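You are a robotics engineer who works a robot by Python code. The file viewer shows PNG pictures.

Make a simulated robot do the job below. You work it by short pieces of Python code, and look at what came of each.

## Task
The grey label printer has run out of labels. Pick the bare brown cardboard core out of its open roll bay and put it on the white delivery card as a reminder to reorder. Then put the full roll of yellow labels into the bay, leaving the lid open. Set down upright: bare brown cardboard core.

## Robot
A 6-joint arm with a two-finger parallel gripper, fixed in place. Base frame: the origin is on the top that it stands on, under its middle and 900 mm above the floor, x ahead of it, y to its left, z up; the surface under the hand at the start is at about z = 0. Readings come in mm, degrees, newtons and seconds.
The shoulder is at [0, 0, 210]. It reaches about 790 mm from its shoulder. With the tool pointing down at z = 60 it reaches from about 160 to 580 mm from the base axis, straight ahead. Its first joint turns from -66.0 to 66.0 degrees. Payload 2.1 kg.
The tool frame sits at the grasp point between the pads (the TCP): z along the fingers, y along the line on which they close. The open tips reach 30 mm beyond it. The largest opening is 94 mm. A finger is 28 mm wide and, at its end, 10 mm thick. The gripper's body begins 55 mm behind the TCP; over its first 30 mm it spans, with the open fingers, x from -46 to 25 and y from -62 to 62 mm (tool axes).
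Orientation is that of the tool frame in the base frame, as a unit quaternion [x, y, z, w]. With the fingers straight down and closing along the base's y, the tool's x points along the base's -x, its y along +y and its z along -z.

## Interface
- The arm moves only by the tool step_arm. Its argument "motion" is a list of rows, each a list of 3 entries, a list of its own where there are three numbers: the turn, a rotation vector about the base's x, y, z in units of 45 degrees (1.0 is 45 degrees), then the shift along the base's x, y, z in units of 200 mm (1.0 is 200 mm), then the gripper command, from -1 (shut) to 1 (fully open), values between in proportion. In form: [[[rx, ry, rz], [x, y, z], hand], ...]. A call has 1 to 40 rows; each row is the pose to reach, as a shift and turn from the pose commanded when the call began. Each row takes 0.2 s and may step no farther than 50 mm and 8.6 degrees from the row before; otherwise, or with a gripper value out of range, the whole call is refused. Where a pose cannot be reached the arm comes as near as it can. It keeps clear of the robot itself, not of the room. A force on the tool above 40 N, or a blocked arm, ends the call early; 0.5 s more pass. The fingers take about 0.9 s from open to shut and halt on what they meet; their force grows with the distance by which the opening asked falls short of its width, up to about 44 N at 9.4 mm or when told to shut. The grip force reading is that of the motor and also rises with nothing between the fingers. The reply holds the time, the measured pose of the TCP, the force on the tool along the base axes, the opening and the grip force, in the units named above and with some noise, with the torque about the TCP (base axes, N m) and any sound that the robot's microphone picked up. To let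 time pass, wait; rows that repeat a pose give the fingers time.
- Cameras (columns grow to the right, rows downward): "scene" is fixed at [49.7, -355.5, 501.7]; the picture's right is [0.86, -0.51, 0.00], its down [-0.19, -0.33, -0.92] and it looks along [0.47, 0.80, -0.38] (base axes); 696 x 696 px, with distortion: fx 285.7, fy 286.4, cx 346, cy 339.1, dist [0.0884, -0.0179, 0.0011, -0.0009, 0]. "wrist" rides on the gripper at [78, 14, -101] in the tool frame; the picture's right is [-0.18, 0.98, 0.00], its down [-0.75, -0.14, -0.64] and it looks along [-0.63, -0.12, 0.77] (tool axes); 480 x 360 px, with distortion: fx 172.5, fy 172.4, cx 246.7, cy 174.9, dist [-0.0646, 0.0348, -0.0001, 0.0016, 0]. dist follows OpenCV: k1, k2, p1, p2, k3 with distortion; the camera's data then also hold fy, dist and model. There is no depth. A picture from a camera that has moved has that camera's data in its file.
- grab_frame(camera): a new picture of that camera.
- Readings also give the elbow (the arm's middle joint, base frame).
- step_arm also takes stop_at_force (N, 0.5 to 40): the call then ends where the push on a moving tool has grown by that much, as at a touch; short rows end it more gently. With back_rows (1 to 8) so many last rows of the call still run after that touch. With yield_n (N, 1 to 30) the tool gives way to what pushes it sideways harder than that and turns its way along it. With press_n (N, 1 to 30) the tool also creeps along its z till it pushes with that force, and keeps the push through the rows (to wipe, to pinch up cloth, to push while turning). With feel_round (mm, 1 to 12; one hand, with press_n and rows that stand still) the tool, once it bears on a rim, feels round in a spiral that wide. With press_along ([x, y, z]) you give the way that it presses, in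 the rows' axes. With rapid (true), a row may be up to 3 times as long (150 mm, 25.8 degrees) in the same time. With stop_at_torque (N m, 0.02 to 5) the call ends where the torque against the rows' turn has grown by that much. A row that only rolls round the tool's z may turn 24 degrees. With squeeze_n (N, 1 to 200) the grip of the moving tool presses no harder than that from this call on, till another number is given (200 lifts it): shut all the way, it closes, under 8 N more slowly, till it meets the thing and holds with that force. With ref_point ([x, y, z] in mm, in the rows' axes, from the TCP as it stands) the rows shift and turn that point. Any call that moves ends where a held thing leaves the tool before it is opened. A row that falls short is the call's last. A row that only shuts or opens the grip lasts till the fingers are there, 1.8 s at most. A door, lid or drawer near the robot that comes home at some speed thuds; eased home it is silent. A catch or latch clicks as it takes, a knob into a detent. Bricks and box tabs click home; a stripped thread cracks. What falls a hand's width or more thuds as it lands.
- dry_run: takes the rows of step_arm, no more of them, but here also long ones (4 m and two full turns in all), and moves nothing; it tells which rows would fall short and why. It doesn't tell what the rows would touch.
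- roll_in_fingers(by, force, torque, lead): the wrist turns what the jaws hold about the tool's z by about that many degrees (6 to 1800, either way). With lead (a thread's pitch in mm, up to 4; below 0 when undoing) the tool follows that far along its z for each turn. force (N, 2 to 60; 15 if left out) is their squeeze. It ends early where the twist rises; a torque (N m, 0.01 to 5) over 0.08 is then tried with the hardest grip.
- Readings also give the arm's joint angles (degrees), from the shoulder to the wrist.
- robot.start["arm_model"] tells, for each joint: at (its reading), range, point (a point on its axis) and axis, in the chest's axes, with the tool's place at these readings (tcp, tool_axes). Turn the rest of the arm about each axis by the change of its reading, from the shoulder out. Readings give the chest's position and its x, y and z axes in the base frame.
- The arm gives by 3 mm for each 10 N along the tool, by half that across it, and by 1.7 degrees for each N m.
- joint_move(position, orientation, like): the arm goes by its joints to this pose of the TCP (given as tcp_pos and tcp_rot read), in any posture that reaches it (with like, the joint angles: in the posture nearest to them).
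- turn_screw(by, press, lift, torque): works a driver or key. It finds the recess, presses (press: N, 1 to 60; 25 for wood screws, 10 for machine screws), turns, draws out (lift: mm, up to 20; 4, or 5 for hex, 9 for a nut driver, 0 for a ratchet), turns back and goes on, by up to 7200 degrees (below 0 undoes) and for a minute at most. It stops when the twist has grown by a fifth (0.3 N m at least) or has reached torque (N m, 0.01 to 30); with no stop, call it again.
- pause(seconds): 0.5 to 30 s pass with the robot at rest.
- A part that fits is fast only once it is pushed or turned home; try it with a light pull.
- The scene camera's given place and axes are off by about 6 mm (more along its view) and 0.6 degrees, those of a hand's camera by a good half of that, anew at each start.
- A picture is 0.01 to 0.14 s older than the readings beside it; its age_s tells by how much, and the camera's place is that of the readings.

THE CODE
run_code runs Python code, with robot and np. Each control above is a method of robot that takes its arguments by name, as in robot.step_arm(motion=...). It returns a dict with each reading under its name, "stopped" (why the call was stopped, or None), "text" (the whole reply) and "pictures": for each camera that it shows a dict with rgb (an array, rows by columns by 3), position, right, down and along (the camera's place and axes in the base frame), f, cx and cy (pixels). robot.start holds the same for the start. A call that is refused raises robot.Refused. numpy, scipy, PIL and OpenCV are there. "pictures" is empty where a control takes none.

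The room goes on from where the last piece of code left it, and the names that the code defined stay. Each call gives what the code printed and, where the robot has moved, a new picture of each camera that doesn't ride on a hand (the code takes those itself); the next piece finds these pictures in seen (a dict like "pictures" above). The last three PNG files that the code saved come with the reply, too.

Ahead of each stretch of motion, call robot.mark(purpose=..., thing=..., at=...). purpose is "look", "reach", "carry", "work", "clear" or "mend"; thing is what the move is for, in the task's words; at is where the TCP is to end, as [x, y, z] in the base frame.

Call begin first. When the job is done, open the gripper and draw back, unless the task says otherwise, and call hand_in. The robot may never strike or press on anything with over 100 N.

Request:
begin()

```text
The code runs in /workdir/runs/start0.
time: 0.0
tcp_pos: [284.0, 213.9, 347.0]
tcp_rot: [0.0, 1.0, 0.0, 0.002]
ft_force: [-0.4, 0.0, -0.6]
wrist_torque: [-0.03, 0.01, -0.04]
grip_width: 94.0
gripper_force: 0.1
joint angles: [-37.0, 4.6, 0.0, 70.5, 0.0, 90.0, 37.0]
elbow: [15.1, 10.5, 458.0]
chest position: [-0.7, 1.0, 210.6]
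chest axes: [[1.0, -0.0002, 0.0], [0.0002, 1.0, 0.0], [0.0, 0.0, 1.0]]
at 0 s; pictures: scene
```

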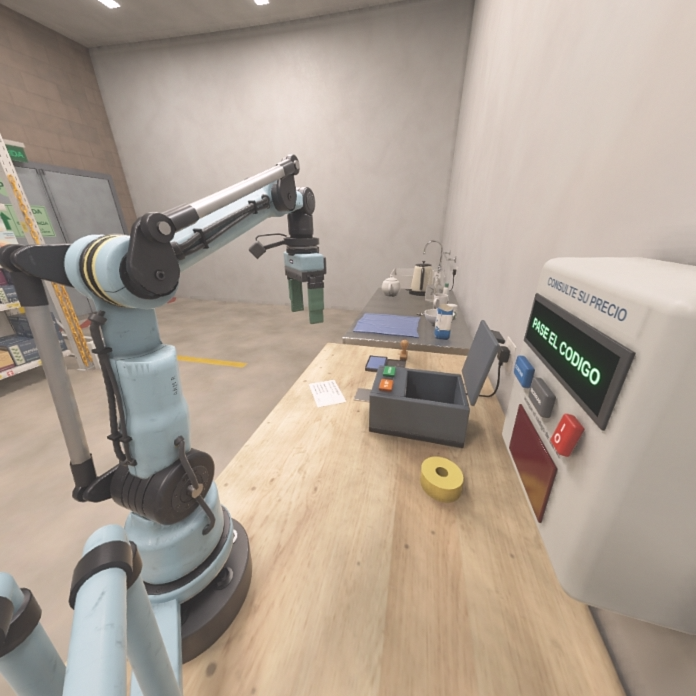

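```python
from PIL import Image
import cv2
print({k:v for k,v in robot.start.items() if k not in('pictures',)})
s=robot.grab_frame(camera="scene"); w=robot.grab_frame(camera="wrist")
S=s['pictures']['scene']; W=w['pictures']['wrist']
print({k:v for k,v in S.items() if k!='rgb'}); print({k:v for k,v in W.items() if k!='rgb'})
Image.fromarray(S['rgb']).crop((290,300,530,520)).resize((1200,1100),Image.BICUBIC).save('s.png')
Image.fromarray(W['rgb']).resize((1440,1080),Image.BICUBIC).save('w.png')
```

```text
{'stopped': None, 'text': 'time: 0.0\ntcp_pos: [284.0, 213.9, 347.0]\ntcp_rot: [0.0, 1.0, 0.0, 0.002]\nft_force: [-0.4, 0.0, -0.6]\nwrist_torque: [-0.03, 0.01, -0.04]\ngrip_width: 94.0\ngripper_force: 0.1\njoint angles: [-37.0, 4.6, 0.0, 70.5, 0.0, 90.0, 37.0]\nelbow: [15.1, 10.5, 458.0]\nchest position: [-0.7, 1.0, 210.6]\nchest axes: [[1.0, -0.0002, 0.0], [0.0002, 1.0, 0.0], [0.0, 0.0, 1.0]]', 'time': 0.0, 'tcp_pos': [284.0, 213.9, 347.0], 'tcp_rot': [0.0, 1.0, 0.0, 0.002], 'ft_force': [-0.4, 0.0, -0.6], 'wrist_torque': [-0.03, 0.01, -0.04], 'grip_width': 94.0, 'gripper_force': 0.1, 'joint angles': [-37.0, 4.6, 0.0, 70.5, 0.0, 90.0, 37.0], 'elbow': [15.1, 10.5, 458.0], 'chest position': [-0.7, 1.0, 210.6], 'chest axes': [[1.0, -0.0002, 0.0], [0.0002, 1.0, 0.0], [0.0, 0.0, 1.0]], 'arm_model': {'at': [-37.02, 4.6, 0.0, 70.47, -0.03, 89.95, 37.04], 'range': [[-64.0, 64.0], [-52.0, 84.0], [0.0, 0.0], [28.0, 167.0], [-164.0, 164.0], [-115.0, 115.0], [-172.0, 172.0]], 'point': [[0.0, 0.0, -110.0], [0.0, 0.0, 0.0], [4.8, 3.6, 74.8], [16.0, 12.1, 249.2], [204.1, 153.9, 332.8], [284.0, 214.1, 332.8], [284.0, 214.1, 271.8]], 'axis': [[0.0, 0.0, -1.0], [0.0, 0.0, 0.0], [0.0, 0.0, 0.0], [0.0, 0.0, 0.0], [0.7985, 0.602, 0.0], [-0.602, 0.7985, -0.0005], [0.0009, 0.0001, -1.0]], 'slides':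 [False, False, False, False, False, False, False], 'tcp': [284.1, 214.1, 136.8], 'tool_axes': [[-1.0, 0.0003, -0.0009], [0.0004, 1.0, 0.0001], [0.0009, 0.0001, -1.0]]}}
{'position': array([  49.7, -355.5,  501.7]), 'right': array([ 0.8616, -0.5075,  0.    ]), 'down': array([-0.1931, -0.3278, -0.9248]), 'along': array([ 0.4693,  0.7969, -0.3804]), 'f': 285.7, 'cx': 346.0, 'cy': 339.1, 'fy': 286.4, 'dist': array([ 0.0884, -0.0179,  0.0011, -0.0009,  0.    ]), 'model': 'radial', 'age_s': 0.119}
{'position': array([206.9, 228.5, 445.9]), 'right': array([0.1848, 0.9828, 0.001 ]), 'down': array([ 0.7528, -0.1421,  0.6428]), 'along': array([ 0.6318, -0.1181, -0.766 ]), 'f': 172.5, 'cx': 246.7, 'cy': 174.9, 'fy': 172.4, 'dist': array([-0.0646,  0.0348, -0.0001,  0.0016,  0.    ]), 'model': 'radial', 'age_s': 0.128}
at 0 s; pictures: s.png, w.png
```

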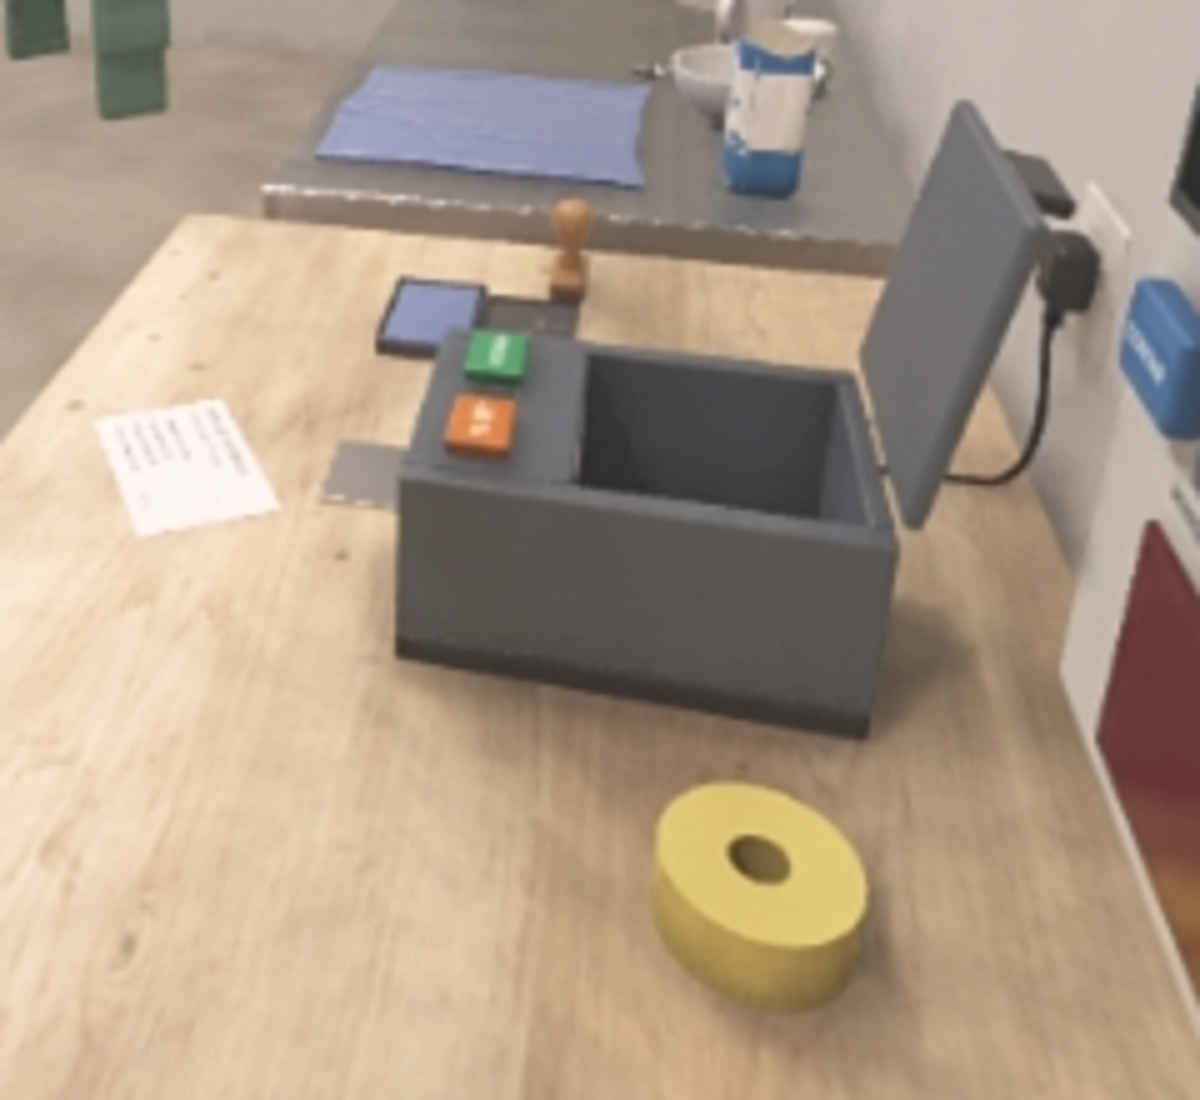

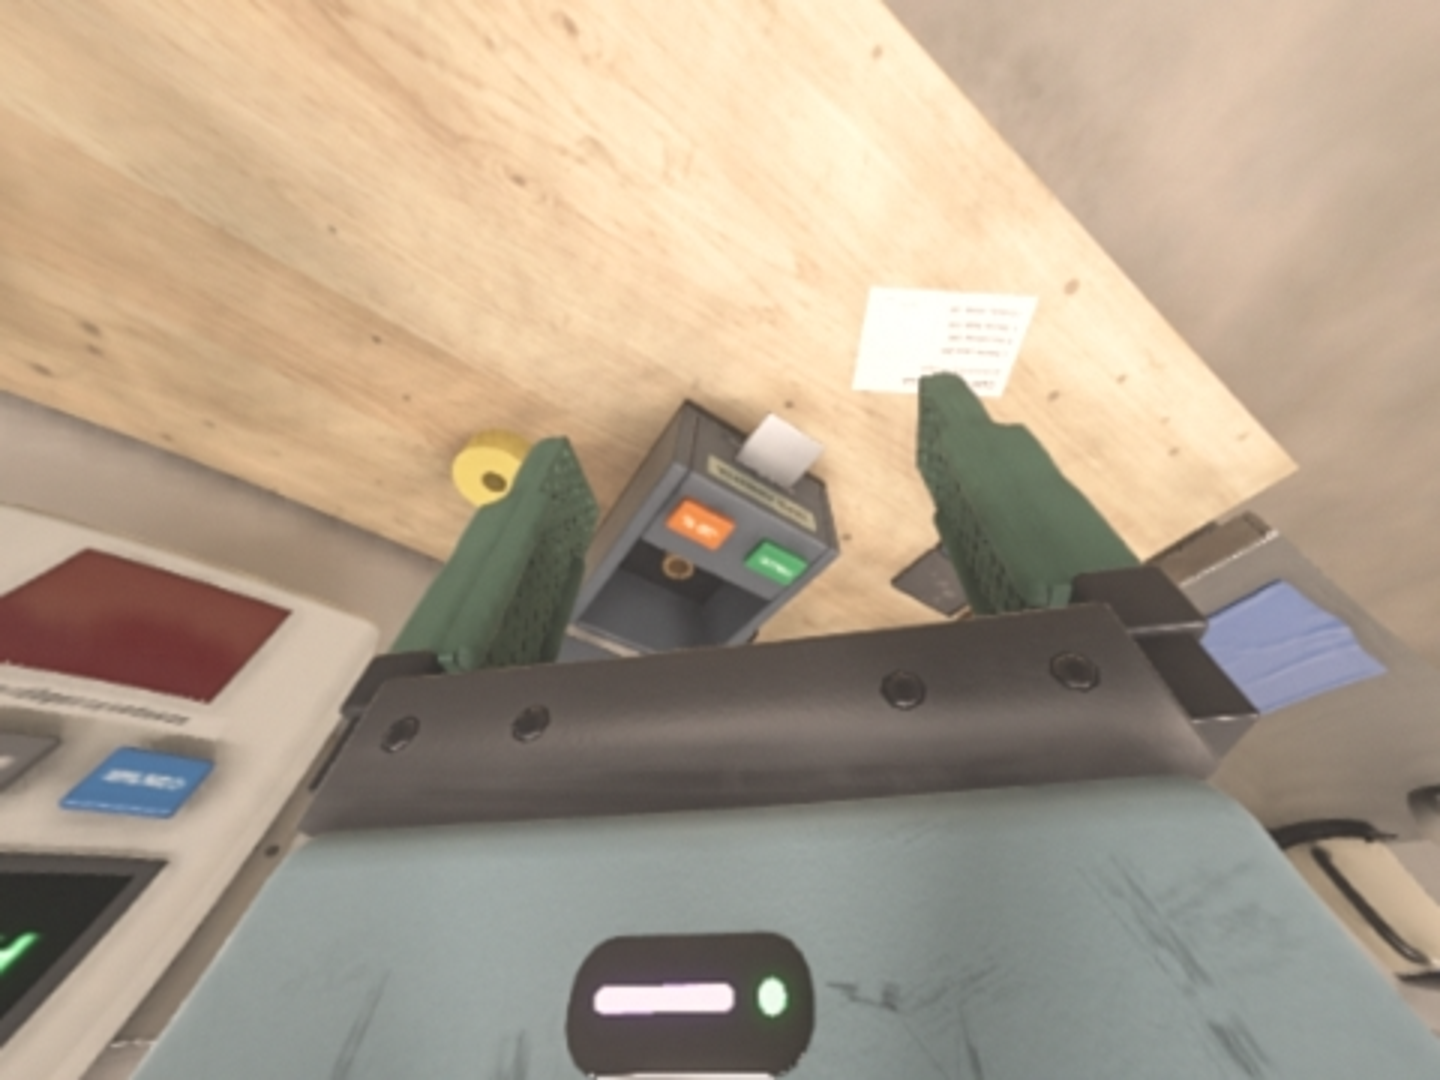

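```python
def Kof(C): return np.array([[C['f'],0,C['cx']],[0,C['fy'],C['cy']],[0,0,1.]])
def Rof(C): return np.array([C['right'],C['down'],C['along']],float)
def ray(C,u,v):
    p=cv2.undistortPointsIter(np.array([[[u,v]]],float),Kof(C),np.array(C['dist'],float),None,None,(3,100,1e-9))[0,0]
    d=Rof(C).T@np.array([p[0],p[1],1]); return np.array(C['position'],float),d/np.linalg.norm(d)
def onz(C,u,v,z):
    o,d=ray(C,u,v); return o+d*(z-o[2])/d[2]
def proj(C,P):
    P=np.atleast_2d(np.array(P,float)); q=(P-np.array(C['position']))@Rof(C).T
    return cv2.projectPoints(q,np.zeros(3),np.zeros(3),Kof(C),np.array(C['dist'],float))[0][:,0]
def tri(*obs):
    A=np.zeros((3,3));b=np.zeros(3);rs=[]
    for C,u,v in obs:
        o,d=ray(C,u,v);M=np.eye(3)-np.outer(d,d);A+=M;b+=M@o;rs.append((o,M))
    p=np.linalg.solve(A,b); return p.round(1),[round(float(np.linalg.norm(M@(p-o))),1) for o,M in rs]
def avg(cam,n=6):
    fs=[robot.grab_frame(camera=cam)['pictures'][cam] for _ in range(n)]
    C=dict(fs[-1]); C['rgb']=np.mean([f['rgb'].astype(float) for f in fs],0).round().astype(np.uint8); return C
def zoom(C,box,k,name,gamma=1.0):
    a=C['rgb'].astype(float)/255
    im=Image.fromarray((a**gamma*255).astype(np.uint8)).crop(box); im=im.resize((im.width*k,im.height*k),Image.BICUBIC); im.save(name); return im
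S=avg('scene');W=avg('wrist')
zoom(W,(140,85,360,230),7,'w.png',0.8)
zoom(S,(350,310,510,510),7,'s.png',0.8)
sc=lambda x,y:(290+(x+.5)/5-.5,300+(y+.5)/5-.5)
wc=lambda x,y:((x+.5)/3-.5,(y+.5)/3-.5)
for n,a,b in [('card1',(94,421),(1038,296)),('card2',(222,399),(1001,395)),('card3',(281,509),(853,389)),('card4',(138,535),(871,287)),('orange',(482,420),(700,524)),('green',(497,352),(777,563)),('rollhole',(759,858),(494,482)),('pr top near',(402,470),(683,465)),('pr top far',(447,331),(838,550)),('pr bot',(397,656),(688,400)),('table',(188,215),(1298,467))]:
    print(n,tri((S,*sc(*a)),(W,*wc(*b))),onz(S,*sc(*a),0).round(),onz(W,*wc(*b),0).round())
```

```text
card1 (array([381. , 461.6, -25.1]), [3.0, 3.0]) [362. 422.  -0.] [375. 449.   0.]
card2 (array([471.3, 439.6, -22.7]), [3.4, 3.4]) [449. 404.   0.] [462. 429.  -0.]
card3 (array([435.9, 294.9, -17.2]), [3.8, 3.8]) [419. 272.   0.] [431. 292.   0.]
card4 (array([346.1, 315.1, -17.3]), [2.4, 2.4]) [334. 292.  -0.] [343. 311.   0.]
orange (array([467.3, 145.2, 115.3]), [3.2, 3.2]) [586. 292.   0.] [564. 115.   0.]
green (array([522.8, 201.5, 114.5]), [4.4, 4.4]) [654. 361.   0.] [640. 191.  -0.]
rollhole (array([447.3, -66.8,  27.9]), [2.2, 2.2]) [468. -50.   0.] [466. -88.   0.]
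pr top near (array([416.2, 143. , 102.9]), [3.1, 3.1]) [506. 270.   0.] [484. 116.   0.]
pr top far (array([529.6, 256.7, 101.1]), [4.6, 4.6]) [642. 406.  -0.] [632. 265.  -0.]
pr bot (array([414.1, 138.6,  -7.5]), [3.2, 3.2]) [405. 131.   0.] [414. 139.   0.]
table (array([623.1, 784. , -34.2]), [8.6, 8.6]) [575. 703.   0.] [604. 749.   0.]
at 0 s; pictures: w.png, s.png
```

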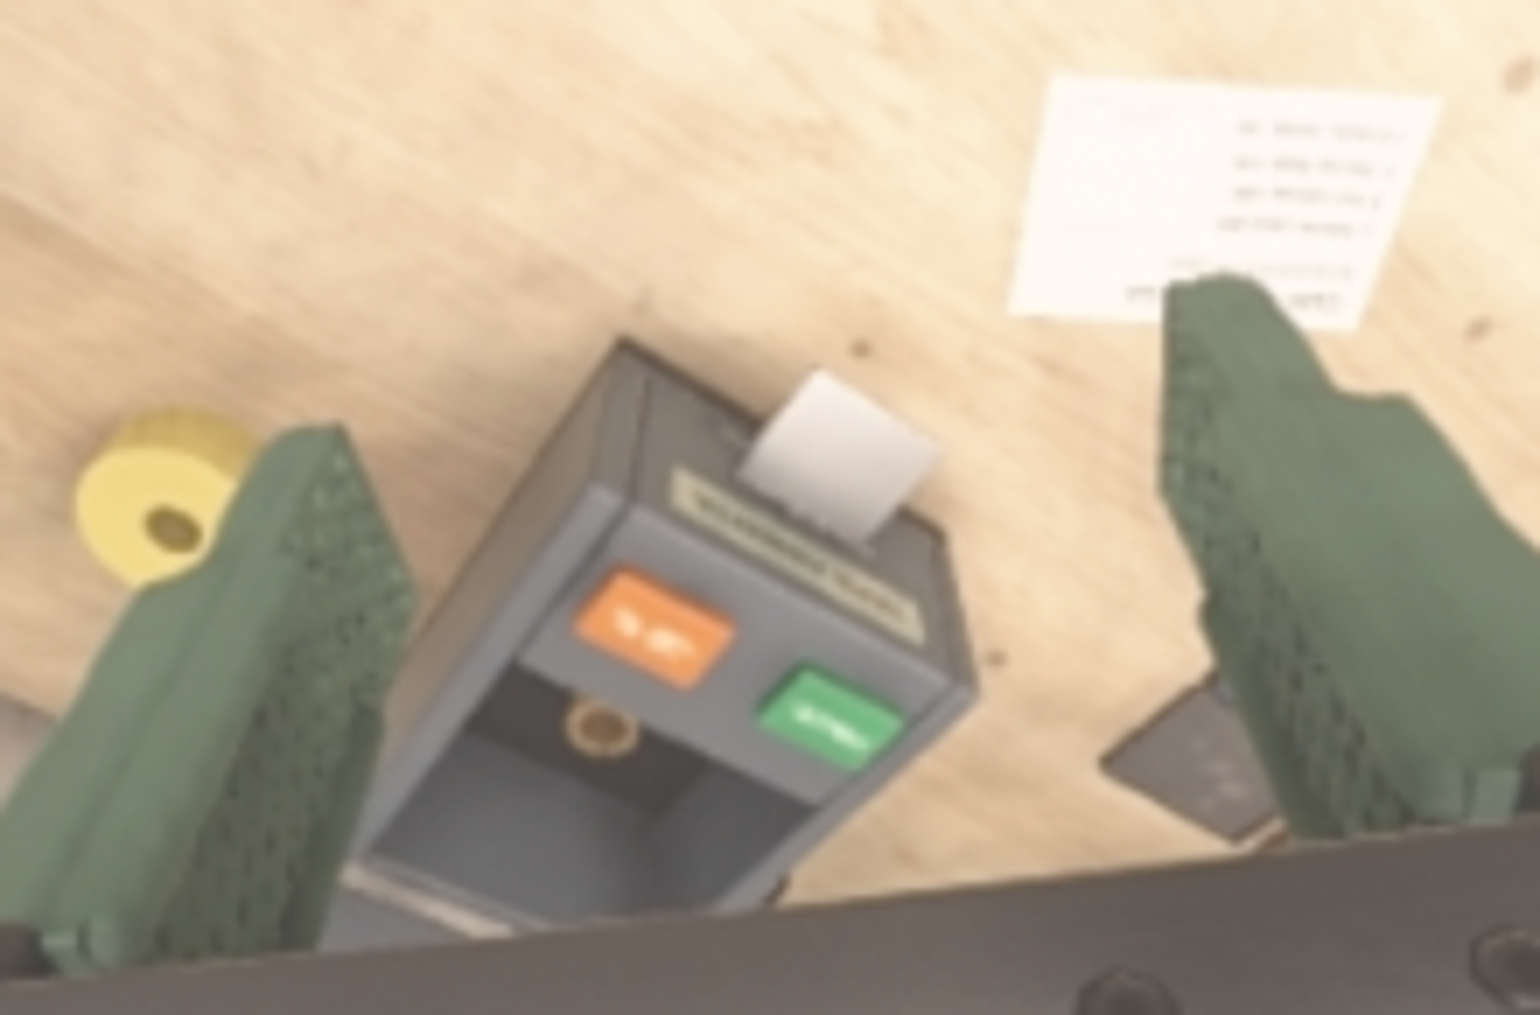

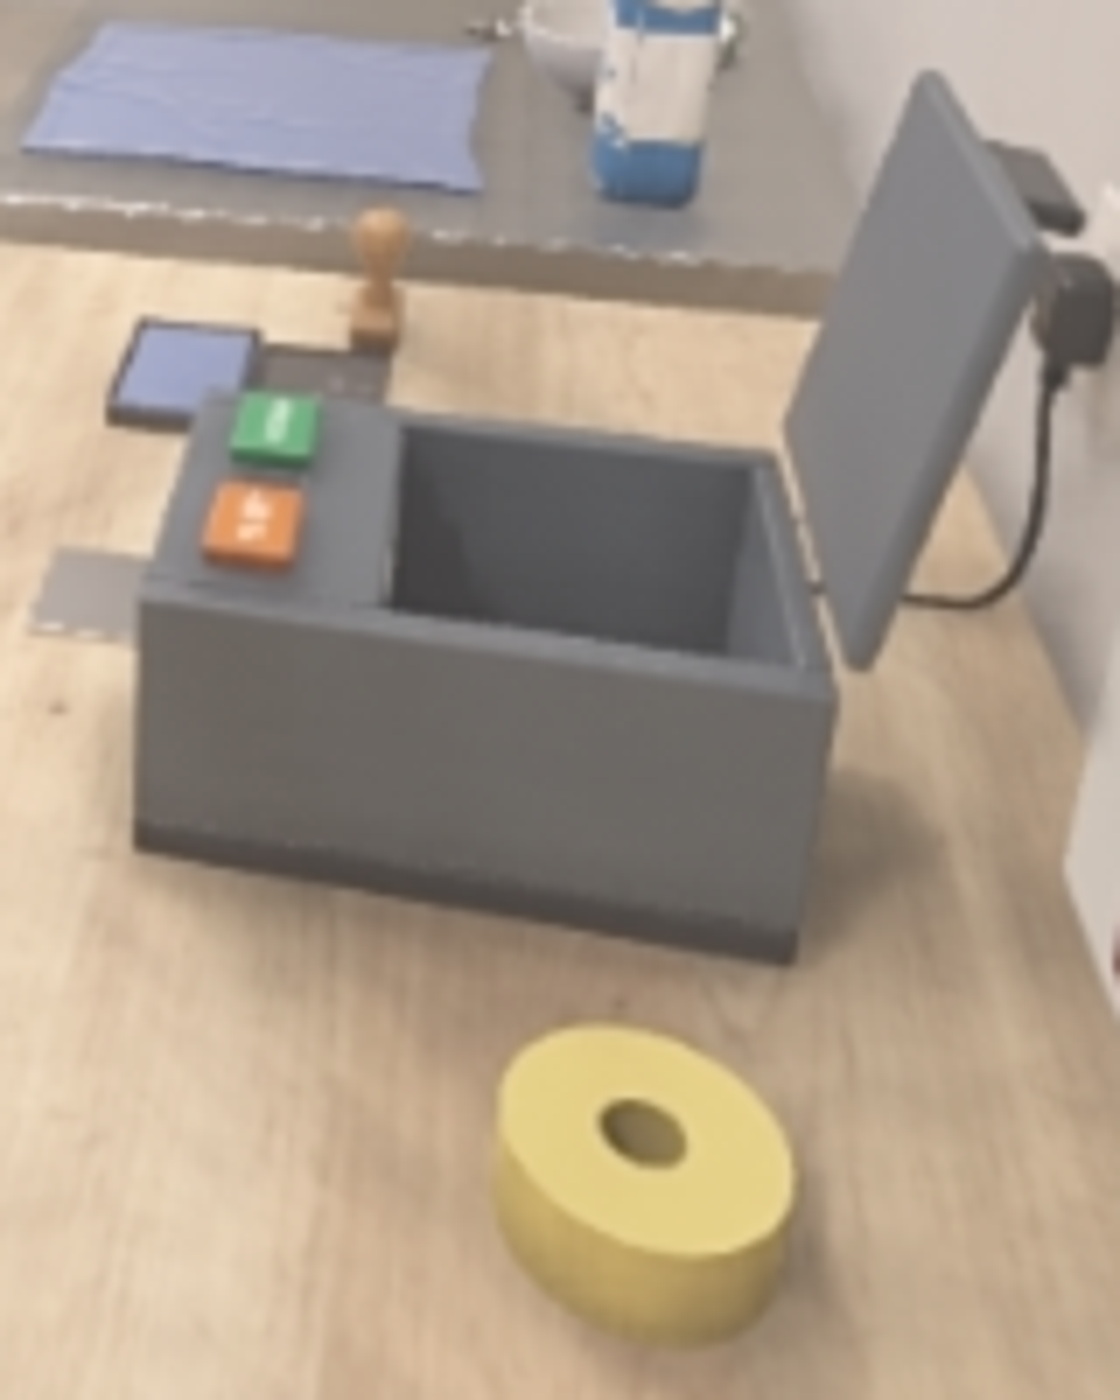

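```python
def rect(C,z=0,x0=50,x1=750,y0=-350,y1=800,res=1.0):
    xs=np.arange(x0,x1,res);ys=np.arange(y0,y1,res)
    X,Y=np.meshgrid(xs,ys);P=np.stack([X.ravel(),Y.ravel(),np.full(X.size,z)],1)
    q=(P-np.array(C['position']))@Rof(C).T
    x=q[:,0]/q[:,2];y=q[:,1]/q[:,2];r2=x*x+y*y;k1,k2,p1,p2,k3=C['dist']
    f=1+k1*r2+k2*r2*r2
    u=C['f']*(x*f+2*p1*x*y+p2*(r2+2*x*x))+C['cx'];v=C['fy']*(y*f+p1*(r2+2*y*y)+2*p2*x*y)+C['cy']
    u[(q[:,2]<=0)|(r2>4)]=-10
    return cv2.remap(C['rgb'],u.reshape(X.shape).astype('f4'),v.reshape(X.shape).astype('f4'),cv2.INTER_CUBIC)
a=rect(S);b=rect(W)
Image.fromarray(np.hstack([a,b])).save('r.png')
zoom(S,(270,230,350,335),11,'s.png')
```

```text
at 0 s; pictures: r.png, s.png
```

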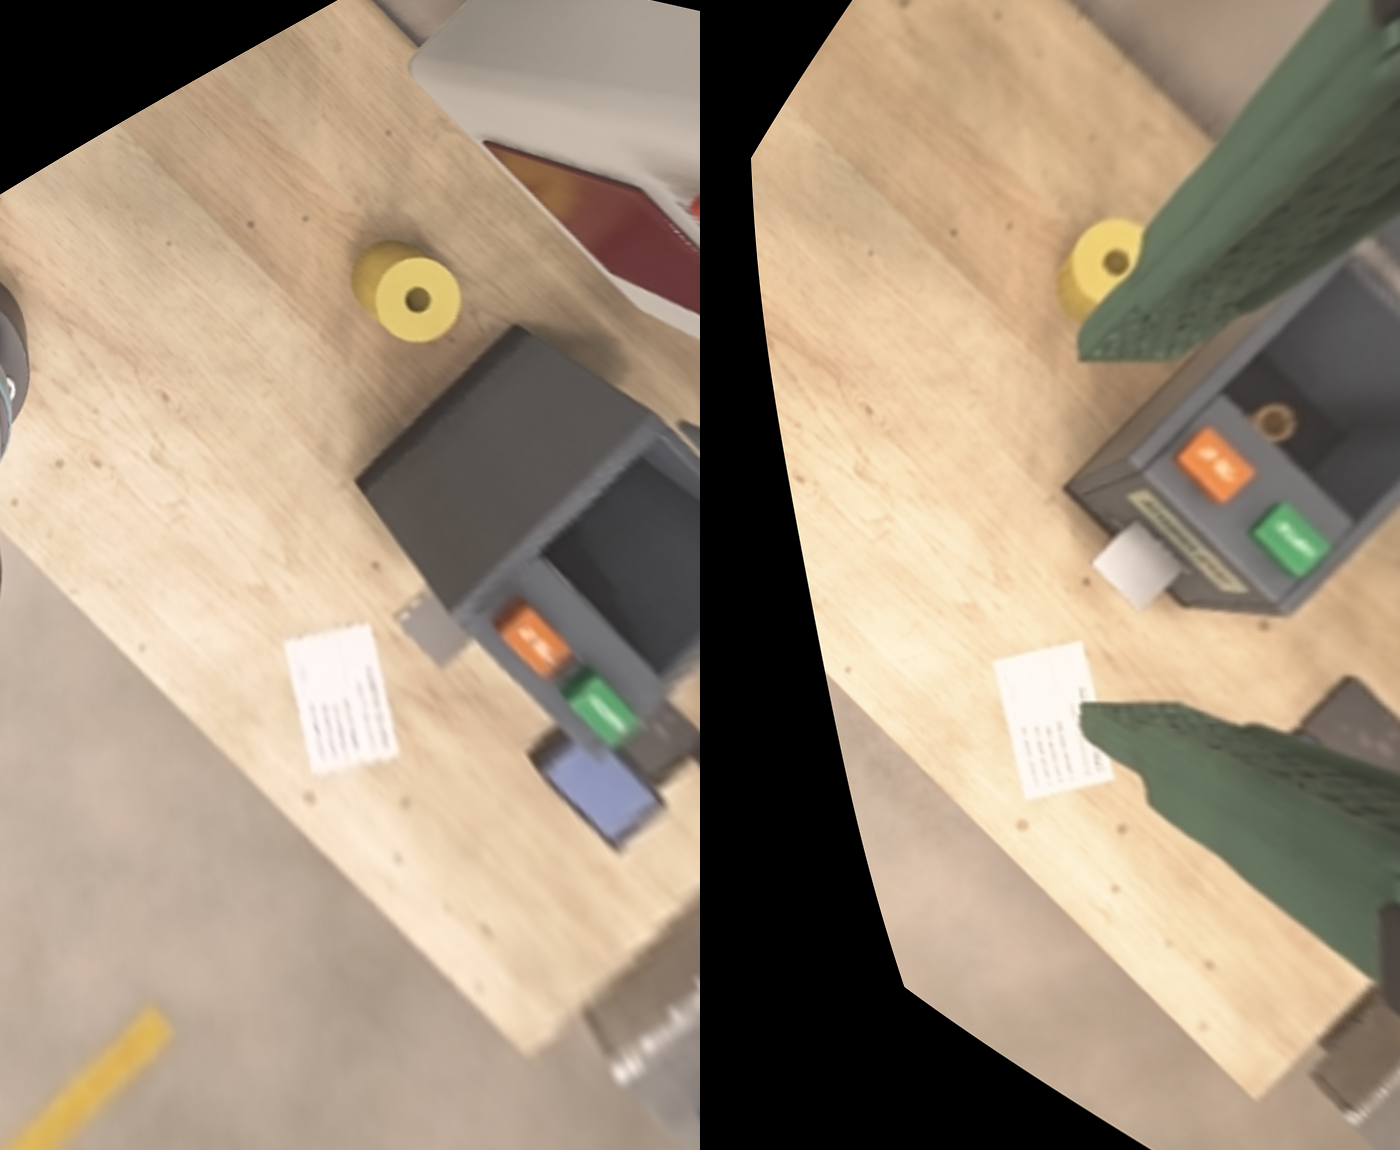

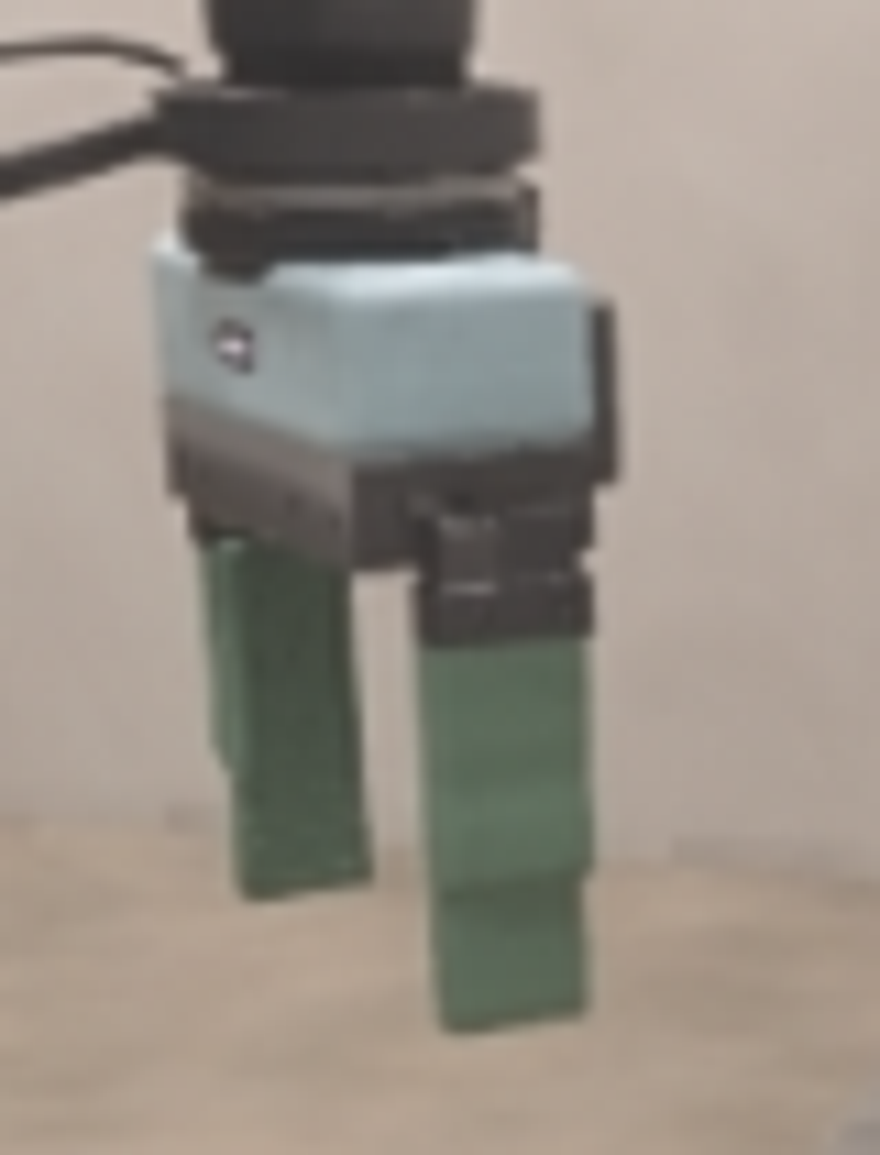

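```python
from scipy.optimize import least_squares
from scipy.spatial.transform import Rotation as Rot
pairs=[((388,132),(1088,132)),((305,218),(1008,226)),((250,224),(953,232)),((169,243),(871,253)),((165,397),(869,409)),((96,463),(800,479)),((141,648),(848,669)),((375,566),(1086,581)),((309,797),(1022,824)),((405,802),(1122,829)),((398,858),(1115,888)),((486,930),(1209,964)),((284,641),(993,661)),((370,624),(1081,642)),((399,755),(1114,779)),((313,773),(1026,799)),((356,481),(1064,489)),((531,1057),(1256,1098))]
us=np.array([proj(S,[50+a[0],-350+a[1],0])[0] for a,b in pairs]);uw=np.array([proj(W,[50+b[0]-700,-350+b[1],0])[0] for a,b in pairs])
P0=np.array([[50+b[0]-700,-350+b[1]] for a,b in pairs],float)
fz=lambda x,y:(270+(x+.5)/11-.5,230+(y+.5)/11-.5)
fp=np.array([[270,156.9,317],[298,156.9,317],[270,260.9,317],[298,260.9,317]]);fu=np.array([fz(443,1031),fz(588,1015),fz(245,898),fz(373,882)])
print(proj(S,fp)-fu)
s7=lambda x,y:(350+(x+.5)/7-.5,310+(y+.5)/7-.5)
w7=lambda x,y:(140+(x+.5)/7-.5,85+(y+.5)/7-.5)
fr=[(s7(255,518),w7(655,632)),(s7(277,422),w7(831,722)),(s7(644,1133),w7(173,529))]
def adj(C,p):
    D=dict(C);R=Rot.from_rotvec(np.radians(p[3:6])).as_matrix()
    D['position']=np.array(C['position'])+p[:3]
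    for k in('right','down','along'):D[k]=R@np.array(C[k])
    return D
n=len(pairs)
def res(x,zs=1.):
    A=adj(S,x[:6]);B=adj(W,x[6:12]);P=np.c_[x[13:13+2*n].reshape(-1,2),np.full(n,x[12])];F=x[13+2*n:].reshape(-1,3)
    return np.r_[(proj(A,P)-us).ravel()/.4,(proj(B,P)-uw).ravel()/.4,(proj(A,fp)-fu).ravel()/.8,(proj(A,F)-[f[0] for f in fr]).ravel()/.5,(proj(B,F)-[f[1] for f in fr]).ravel()/.5,x[:3]/5,x[3:6]/.45,x[6:9]/2.5,x[9:12]/.3,x[12]/zs]
for zs in (20,1):
    r=least_squares(res,np.r_[np.zeros(13),P0.ravel(),467,145,115,522,201,114,447,-66,28],args=(zs,))
    print(r.x[:13].round(2),r.cost,r.x[-9:].round(1))
S1=adj(S,r.x[:6]);W1=adj(W,r.x[6:12]);Pk=r.x[13:13+2*n].reshape(-1,2);print(Pk.round(1));print(proj(S1,fp)-fu)
for nme,p in [('bot near-front',(134,851)),('bot near-back',(796,966))]: print(nme,onz(S1,*s7(*p),0).round(1))
for nme,a,b in [('top near front',(138,595),(598,484)),('top far front',(205,391),(978,693)),('bay front far',(402,427),(818,806)),('bay front near',(388,607),(518,661)),('bay back near',(800,668),(368,856))]:
    print(nme,tri((S1,*s7(*a)),(W1,*w7(*b))))
```

```text
[[ 1.63824845 -3.7350803 ]
 [ 0.83961276 -4.44111243]
 [ 1.08908322 -3.98403291]
 [ 0.73836056 -4.17140245]]
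[ 1.38 -1.27  1.33  0.93  0.41 -0.32  0.78 -0.31 -0.95 -0.04  0.35  0.13
 -0.57] 14.525230832404958 [465.1 146.5 121.3 519.1 200.7 121.4 444.3 -63.6  31.2]
[ 1.55 -0.87  1.23  0.93  0.41 -0.32  0.76 -0.53 -0.97 -0.05  0.36  0.12
 -0.04] 14.537193921474781 [464.8 146.3 121.6 518.7 200.4 121.7 444.  -63.5  31.7]
[[ 436.5 -213. ]
 [ 356.2 -124.8]
 [ 301.1 -118.4]
 [ 219.8  -98.3]
 [ 217.4   58.6]
 [ 148.2  127.9]
 [ 195.8  318.1]
 [ 432.5  230.6]
 [ 368.8  472.3]
 [ 467.6  477. ]
 [ 460.8  535.7]
 [ 553.1  610.7]
 [ 340.6  309.9]
 [ 427.9  291. ]
 [ 460.   427.3]
 [ 372.7  447.4]
 [ 410.9  140.6]
 [ 600.   743.7]]
[[ 0.65431314  0.37008463]
 [-0.17524246 -0.53846178]
 [ 0.07436062  0.37585919]
 [-0.30609234  0.00516732]]
bot near-front [408.9 141.7  -0. ]
bot near-back [569.1 -20.9   0. ]
top near front (array([408.1, 140. , 111.6]), [0.3, 0.3])
top far front (array([524.8, 256. , 110.1]), [0.3, 0.3])
bay front far (array([574.6, 187.7, 110.3]), [1.1, 1.1])
bay front near (array([479. ,  90.1, 109.7]), [0.2, 0.2])
bay back near (array([570.8,  -6.3, 110.9]), [1.4, 1.4])
at 0 s; pictures: none, as the robot has not moved
```

```python
for nme,p in [('bay back far',(752,466)),('outer back far',(775,455)),('outer back near',(835,700)),('bay back near',(803,668)),('bay ff',(402,427)),('bay fn',(388,607))]: print(nme,onz(S1,*s7(*p),110.5).round(1))
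for z in (0,10,20,30,40,50,60,70,80,90): print(z,'floor corner',onz(W1,*w7(655,812),z).round(1),'core',onz(W1,*w7(603,725),z).round(1), np.linalg.norm(onz(W1,*w7(566,720),z)-onz(W1,*w7(640,730),z)).round(1))
def circ(P):
    P=np.array(P)[:,:2];A=np.c_[2*P,np.ones(len(P))];x=np.linalg.lstsq(A,(P**2).sum(1),rcond=None)[0];r=np.sqrt(x[2]+x[0]**2+x[1]**2);return x[:2].round(1),round(2*r,1)
top=[(497,1100),(520,1052),(595,1025),(680,1040),(755,1095),(793,1175),(770,1232),(700,1255),(610,1235),(530,1175)]
for z in (28,32,36,40): print(z,circ([onz(S1,*s7(*p),z) for p in top]))
print(circ([onz(S1,*s7(*p),0) for p in [(497,1215),(530,1280),(600,1330),(680,1347),(745,1328),(775,1285)]]))
O=np.array([408.5,140.8,0]);U=np.array([0.703,-0.711,0]);V=np.array([0.711,0.703,0])
def onplane(C,u,v,p0,nn):
    o,d=ray(C,u,v);return o+d*((p0-o)@nn)/(d@nn)
for nme,p,vv in [('lid near top',(1030,245),0),('lid near bot',(850,665),0),('lid far top',(922,72),164),('lid far bot',(785,425),164)]:
    q=onplane(S1,*s7(*p),O+V*vv,V);print(nme,q.round(),round((q-O)@U))
```

```text
bay back far [665.7  91.2 110.5]
outer back far [680.5  92.5 110.5]
outer back near [563.9 -23.8 110.5]
bay back near [569.8  -7.3 110.5]
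bay ff [572.5 186.4 110.5]
bay fn [478.4  89.4 110.5]
0 floor corner [686.4  85.7   0. ] core [617.2  74.9   0. ] 38.1
10 floor corner [675.7  88.9  10. ] core [608.   78.3  10. ] 37.3
20 floor corner [664.9  92.1  20. ] core [598.8  81.7  20. ] 36.4
30 floor corner [654.2  95.3  30. ] core [589.6  85.2  30. ] 35.5
40 floor corner [643.4  98.5  40. ] core [580.4  88.6  40. ] 34.7
50 floor corner [632.6 101.7  50. ] core [571.2  92.1  50. ] 33.8
60 floor corner [621.9 104.9  60. ] core [562.   95.5  60. ] 33.0
70 floor corner [611.1 108.1  70. ] core [552.7  99.   70. ] 32.1
80 floor corner [600.4 111.3  80. ] core [543.5 102.4  80. ] 31.3
90 floor corner [589.6 114.5  90. ] core [534.3 105.8  90. ] 30.4
28 (array([446.8, -60.6]), np.float64(80.9))
32 (array([443.4, -63.1]), np.float64(80.2))
36 (array([440.1, -65.6]), np.float64(79.5))
40 (array([436.8, -68.1]), np.float64(78.8))
(array([440.9, -64.9]), np.float64(77.3))
lid near top [590. -43. 269.] 258
lid near bot [570. -23. 121.] 230
lid far top [705.  74. 269.] 256
lid far bot [686.  94. 122.] 228
at 0 s; pictures: none, as the robot has not moved
```

```python
for nme,a,b in [('blue',(521,372),wc(140,780)),('red win',(520,404),wc(212,702)),('red win2',(509,447),wc(291,611)),('red3',(539,522),wc(88,548))]:
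    p,e=tri((S1,*a),(W1,*b));print(nme,p,e,round((p-O)@U),round((p-O)@V))
R0=Rot.from_quat([0,1,0,0])
def ori(yaw,tilt=0,az=9):
    ax=np.array([np.sin(np.radians(az)),-np.cos(np.radians(az)),0])
    return Rot.from_rotvec(ax*np.radians(tilt))*Rot.from_euler('z',yaw,degrees=True)*R0
cur={'p':np.array(robot.start['tcp_pos']),'R':Rot.from_quat(robot.start['tcp_rot']),'g':1.0}
def row(p,R,g): return [[float(a) for a in np.degrees((R*cur['R'].inv()).as_rotvec())/45],[float(a) for a in (np.array(p)-cur['p'])/200],float(g)]
for p,y,t in [((568,93,200),-45,0),((568,93,170),-45,0),((550,100,200),-45,0),((568,93,120),-45,0),((568,93,58),-45,0),((572,90,58),-45,0),((572,90,170),-45,0),((572,90,170),-45,5),((400,369,35),-10,0),((442,-64,38),-45,0)]:
    print(p,y,t,robot.dry_run(motion=[row(p,ori(y,t),1)])['text'])
```

```text
blue [ 439.7 -170.5  310.2] [2.3, 2.3] 243 -197
red win [ 442.3 -177.   260.6] [1.5, 1.5] 250 -199
red win2 [ 440.2 -176.2  184.3] [0.9, 0.9] 248 -200
red3 [ 356.9 -259.6  184.1] [0.7, 0.7] 248 -318
(568, 93, 200) -45 0 would fall short: row 1 (row 1: the arm is stretched; short by 16.0 mm and 2.0 degrees; no clear posture reaches the last pose from here; it does with the tool turned by [0.0, -15.0, 0.0] degrees about the base axes)
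(568, 93, 170) -45 0 every row is in reach
(550, 100, 200) -45 0 every row is in reach
(568, 93, 120) -45 0 every row is in reach
(568, 93, 58) -45 0 every row is in reach
(572, 90, 58) -45 0 every row is in reach
(572, 90, 170) -45 0 would fall short: row 1 (row 1: the arm is stretched; short by 7.0 mm and 1.0 degrees; no clear posture reaches the last pose from here; it does with the tool turned by [0.0, -15.0, 0.0] degrees about the base axes)
(572, 90, 170) -45 5 every row is in reach
(400, 369, 35) -10 0 every row is in reach
(442, -64, 38) -45 0 every row is in reach
at 0 s; pictures: scene
```

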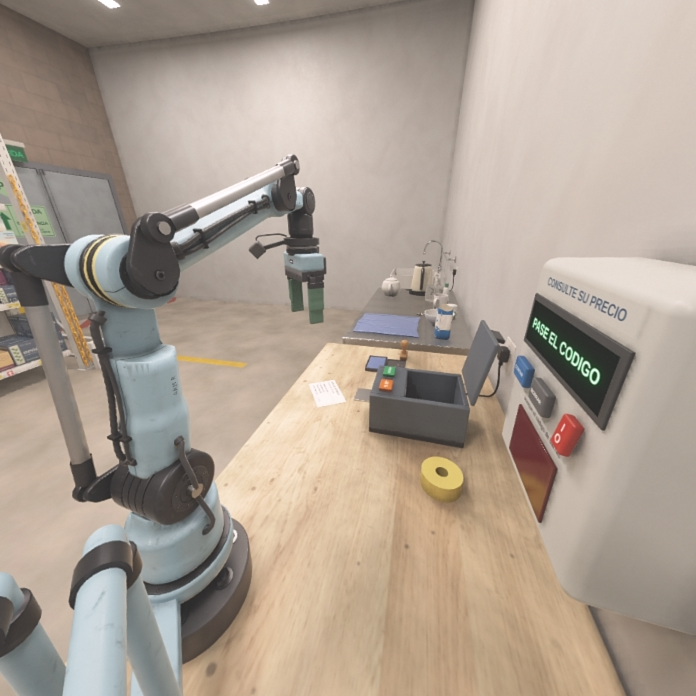

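```python
from scipy.spatial.transform import Slerp
gw=lambda w: w/47.-1
def path(pts,R=None,g=None,vmax=40,rad=40,rwin=(0,1),gwin=(0,1),nmin=3):
    P=[cur['p']]+[np.array(p,float) for p in pts]; R=cur['R'] if R is None else R; g=cur['g'] if g is None else g
    D=[P[0]]
    for i in range(1,len(P)-1):
        a,b,c=P[i-1:i+2];la=np.linalg.norm(a-b);lc=np.linalg.norm(c-b)
        rr=rad[i-1] if hasattr(rad,'__len__') else rad
        p0=b+(a-b)/la*min(rr,la/2);p2=b+(c-b)/lc*min(rr,lc/2)
        D+=[(1-t)**2*p0+2*t*(1-t)*b+t*t*p2 for t in np.linspace(0,1,15)]
    D=np.array(D+[P[-1]]);s=np.r_[0,np.cumsum(np.linalg.norm(np.diff(D,axis=0),axis=1))];L=s[-1]
    sl=Slerp([0,1],Rot.concatenate([cur['R'],R]));win=lambda f,w:float(np.clip((f-w[0])/(w[1]-w[0]),0,1))
    for n in range(nmin,41):
        t=np.arange(0,n+1)/n;f=(1-np.cos(np.pi*t))/2
        ps=np.stack([np.interp(f*L,s,D[:,k]) for k in range(3)],1);Rs=sl([win(x,rwin) for x in f])
        if np.linalg.norm(np.diff(ps,axis=0),axis=1).max()<=vmax and np.degrees((Rs[1:]*Rs[:-1].inv()).magnitude()).max()<=8: break
    rows=[row(ps[i],Rs[i],cur['g']+(g-cur['g'])*win(f[i],gwin)) for i in range(1,n+1)]
    return rows,dict(p=P[-1],R=R,g=g)
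def go(pts,R=None,g=None,kw={},**k):
    rows,end=path(pts,R,g,**k)
    d=robot.dry_run(motion=rows)['text']
    if 'every row' not in d: print('NOT MOVED',d); return None
    r=robot.step_arm(motion=rows,**kw); cur.update(end)
    if r['stopped']: cur['p']=np.array(r['tcp_pos']);cur['R']=Rot.from_quat(r['tcp_rot'])
    print(len(rows),r['text']); return r
# wrist correction, kept in the tool frame
Rs0=Rot.from_quat(robot.start['tcp_rot']);wp=Rs0.inv().apply(r.x[6:9]);wr=Rs0.inv().apply(r.x[9:12]);sx=r.x[:6].copy()
def wrist(n=4):
    C=avg('wrist',n);return adj(C,np.r_[cur['R'].apply(wp),cur['R'].apply(wr)])
def scene(n=4): return adj(avg('scene',n),sx)
robot.mark(purpose="reach",thing="bare brown cardboard core",at=[568,93,60])
m=go([(520,115,240),(560,97,175)],ori(-45.3),gw(64),rad=60,rwin=(0,.9))
W2=wrist();S2=scene()
zoom(W2,(80,20,400,260),4,'w.png',0.8);zoom(S2,(330,230,560,510),4,'s.png')
```

```text
14 time: 3.2
tcp_pos: [560.0, 97.2, 175.0]
tcp_rot: [0.385, 0.923, 0.0, -0.001]
ft_force: [0.0, 0.5, 0.3]
wrist_torque: [0.02, 0.0, 0.01]
grip_width: 64.0
gripper_force: 0.0
joint angles: [-9.7, 63.2, 0.0, 79.1, 0.1, 90.1, 55.0]
elbow: [220.7, 38.3, 325.3]
joints allow a turn about the tool's z of: [110.0, -220.0]
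chest position: [-0.7, 1.0, 210.6]
chest axes: [[1.0, 0.0, 0.0], [0.0, 1.0, 0.0], [0.0, 0.0, 1.0]]
at 3 s; pictures: scene, w.png, s.png
```

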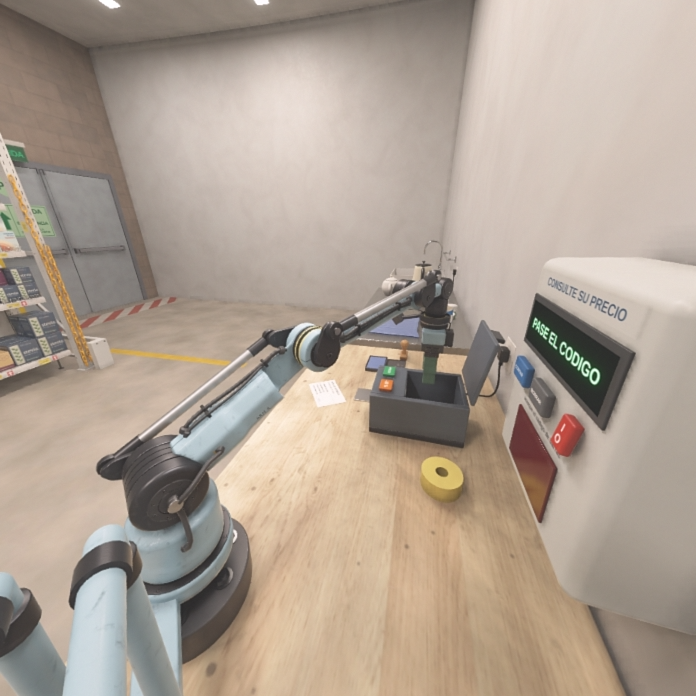

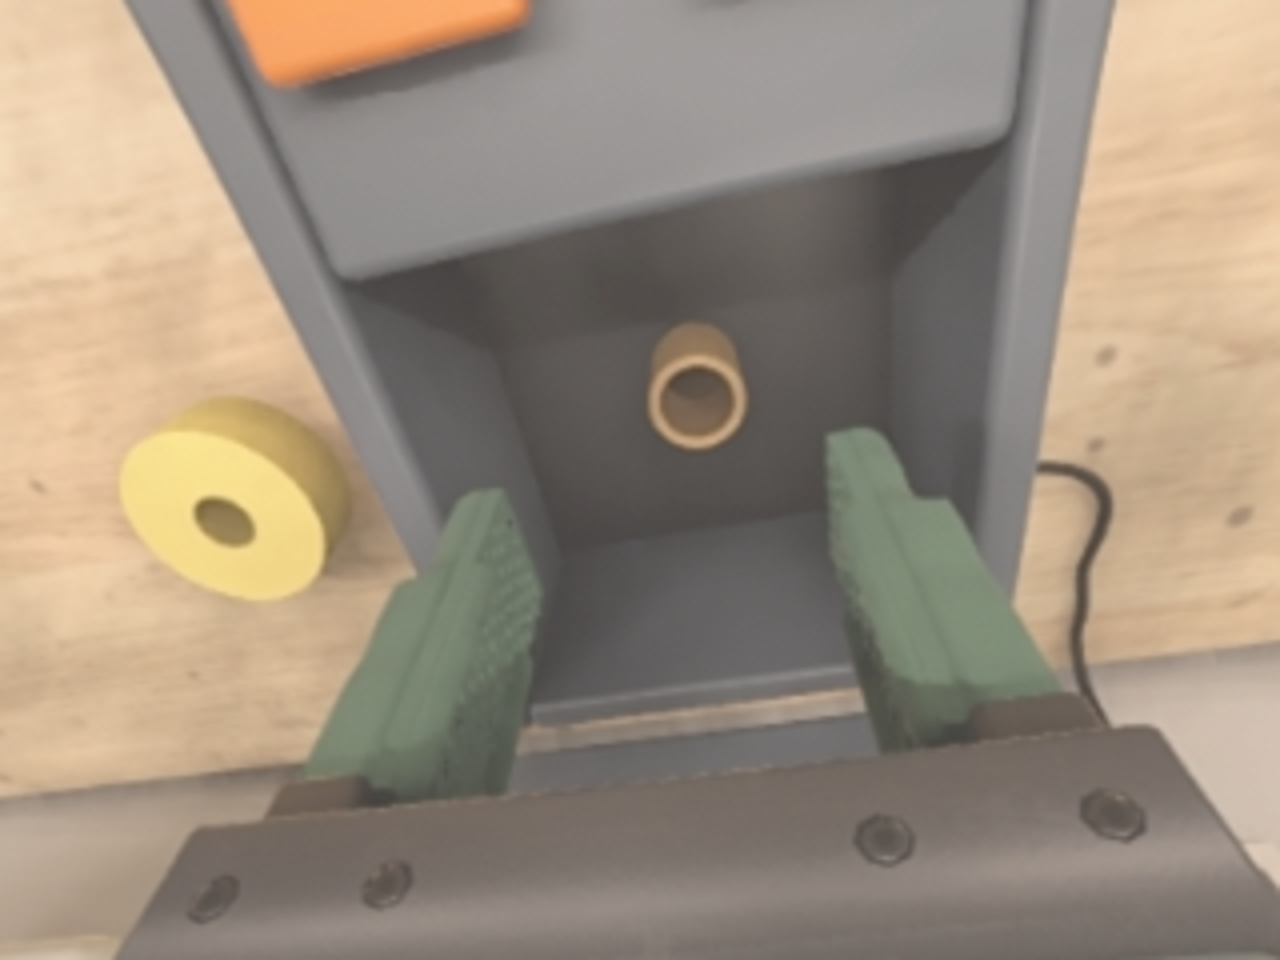

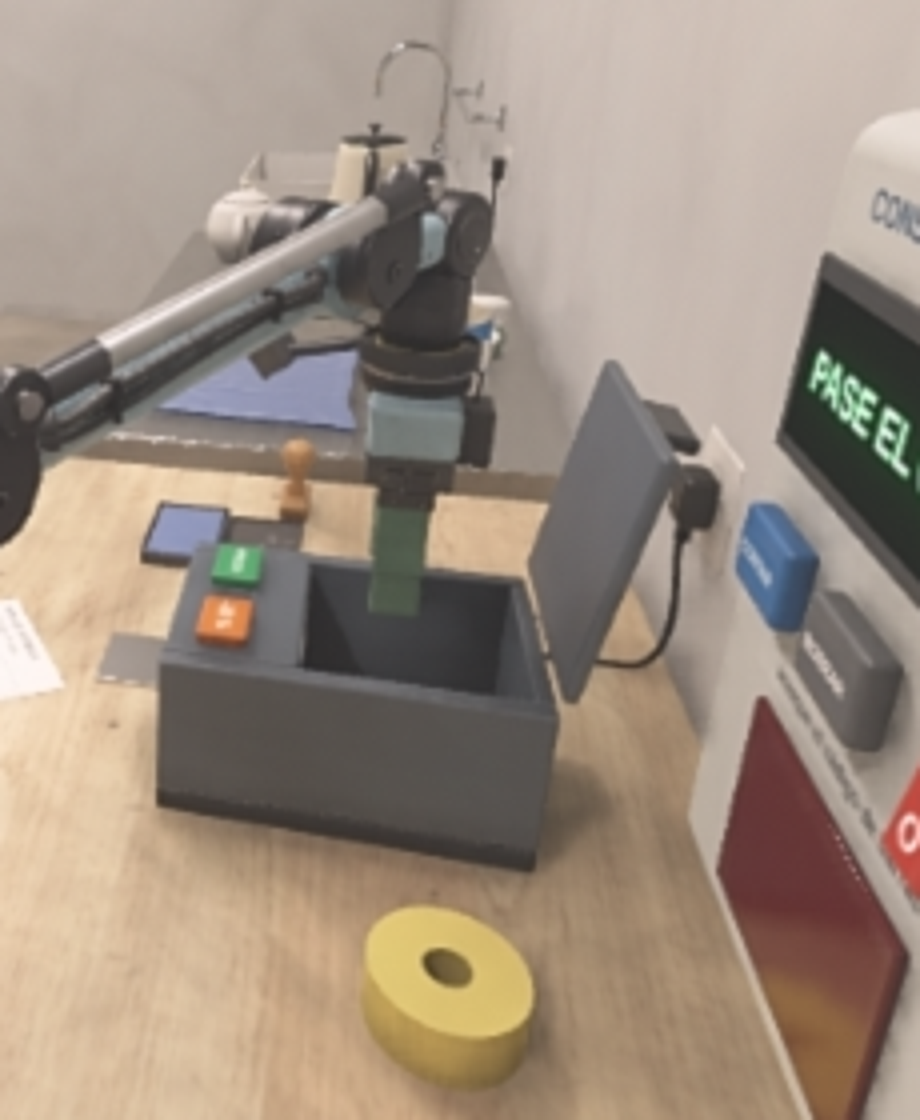

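```python
w4=lambda x,y:(80+(x+.5)/4-.5,20+(y+.5)/4-.5)
UV=lambda p:(round(float((p-O)@U),1),round(float((p-O)@V),1))
print('core top',tri((W1,*w7(603,725)),(W2,*w4(697,402))))
print('roll',tri((W1,*w7(173,529)),(W2,*w4(225,522)),(S1,*s7(644,1133))))
for z in (50,55,60):print(z,circ([onz(W2,*w4(*p),z) for p in [(648,402),(697,354),(747,400),(697,449),(662,368),(732,435)]]))
for z in (15,20,25):print(z,circ([onz(W2,*w4(*p),z) for p in [(652,364),(664,335),(694,322),(725,335),(738,362)]]))
for z in (30,33,36):print(z,circ([onz(W2,*w4(*p),z) for p in [(120,480),(140,442),(185,431),(250,449),(305,497),(326,550),(305,590),(262,601),(195,582),(140,535)]]))
for nme,p,z in [('fl bn',(560,552),20),('fl fn',(497,347),20),('fl ff',(891,280),20),('top fn',(345,280),110),('top ff',(1008,138),110),('top bn',(535,708),110),('top b',(850,665),110),('far in',(985,480),110),('near in',(435,510),110),('near out',(400,540),110),('far out',(1030,500),110)]:
    q=onz(W2,*w4(*p),z);print(nme,q.round(1),UV(q))
# finger tips
T=np.array(m['tcp_pos']);Rt=Rot.from_quat(m['tcp_rot'])
for p in [(503,489),(825,434),(468,492),(875,429)]: print(Rt.inv().apply(onz(W2,*w4(*p),145)-T).round(1))
for p in [(400,584),(948,500),(305,775),(1060,695)]: print(Rt.inv().apply(onplane(W2,*w4(*p),T+Rt.apply([14,0,0]),Rt.apply([1,0,0]))-T).round(1))
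```

```text
core top (array([576.2,  89.8,  44.6]), [0.4, 0.4])
roll (array([445.1, -64.2,  31.4]), [0.4, 1.8, 1.5])
50 (array([575.2,  90.7]), np.float64(33.1))
55 (array([573.9,  92.2]), np.float64(32.4))
60 (array([572.6,  93.8]), np.float64(31.7))
15 (array([575. ,  90.9]), np.float64(32.1))
20 (array([573.9,  92.3]), np.float64(31.5))
25 (array([572.8,  93.6]), np.float64(30.9))
30 (array([446.5, -67.5]), np.float64(81.9))
33 (array([447.4, -64.7]), np.float64(80.9))
36 (array([448.2, -61.9]), np.float64(79.9))
fl bn [572.5  -7.7  20. ] (220.9, 12.3)
fl fn [510.4  58.   20. ] (130.5, 14.3)
fl ff [611.8 154.6  20. ] (133.1, 154.2)
top fn [478.   88.8 110. ] (85.9, 12.9)
top ff [578.2 188.3 110. ] (85.5, 154.1)
top bn [576.6  -9.8 110. ] (225.2, 13.6)
top b [651.7  66.2 110. ] (224.0, 120.4)
far in [634.5 135.6 110. ] (162.6, 157.0)
near in [517.8  44.7 110. ] (145.2, 10.2)
near out [513.2  29.9 110. ] (152.5, -3.5)
far out [649.5 138.7 110. ] (170.9, 169.8)
[ 12.  -33.5  30. ]
[12.2 33.3 30. ]
[ 12.8 -41.   30.1]
[11.5 43.1 30. ]
[ 14.  -45.1  -3.1]
[14.  46.8 -3.3]
[ 14.  -45.1 -44.1]
[ 14.   46.  -45.7]
at 3 s; pictures: none, as the robot has not moved
```

```python
a=rect(S1,0,200,900,-350,500);b=rect(W2,0,200,900,-350,500);c=rect(W1,0,200,900,-350,500)
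Image.fromarray(np.hstack([a,b,c])).save('r.png')
zoom(W2,(0,0,480,360),3,'w.png',0.9)
zoom(W2,(225,90,285,145),16,'w2.png',0.8)
```

```text
at 3 s; pictures: w.png, w2.png
```

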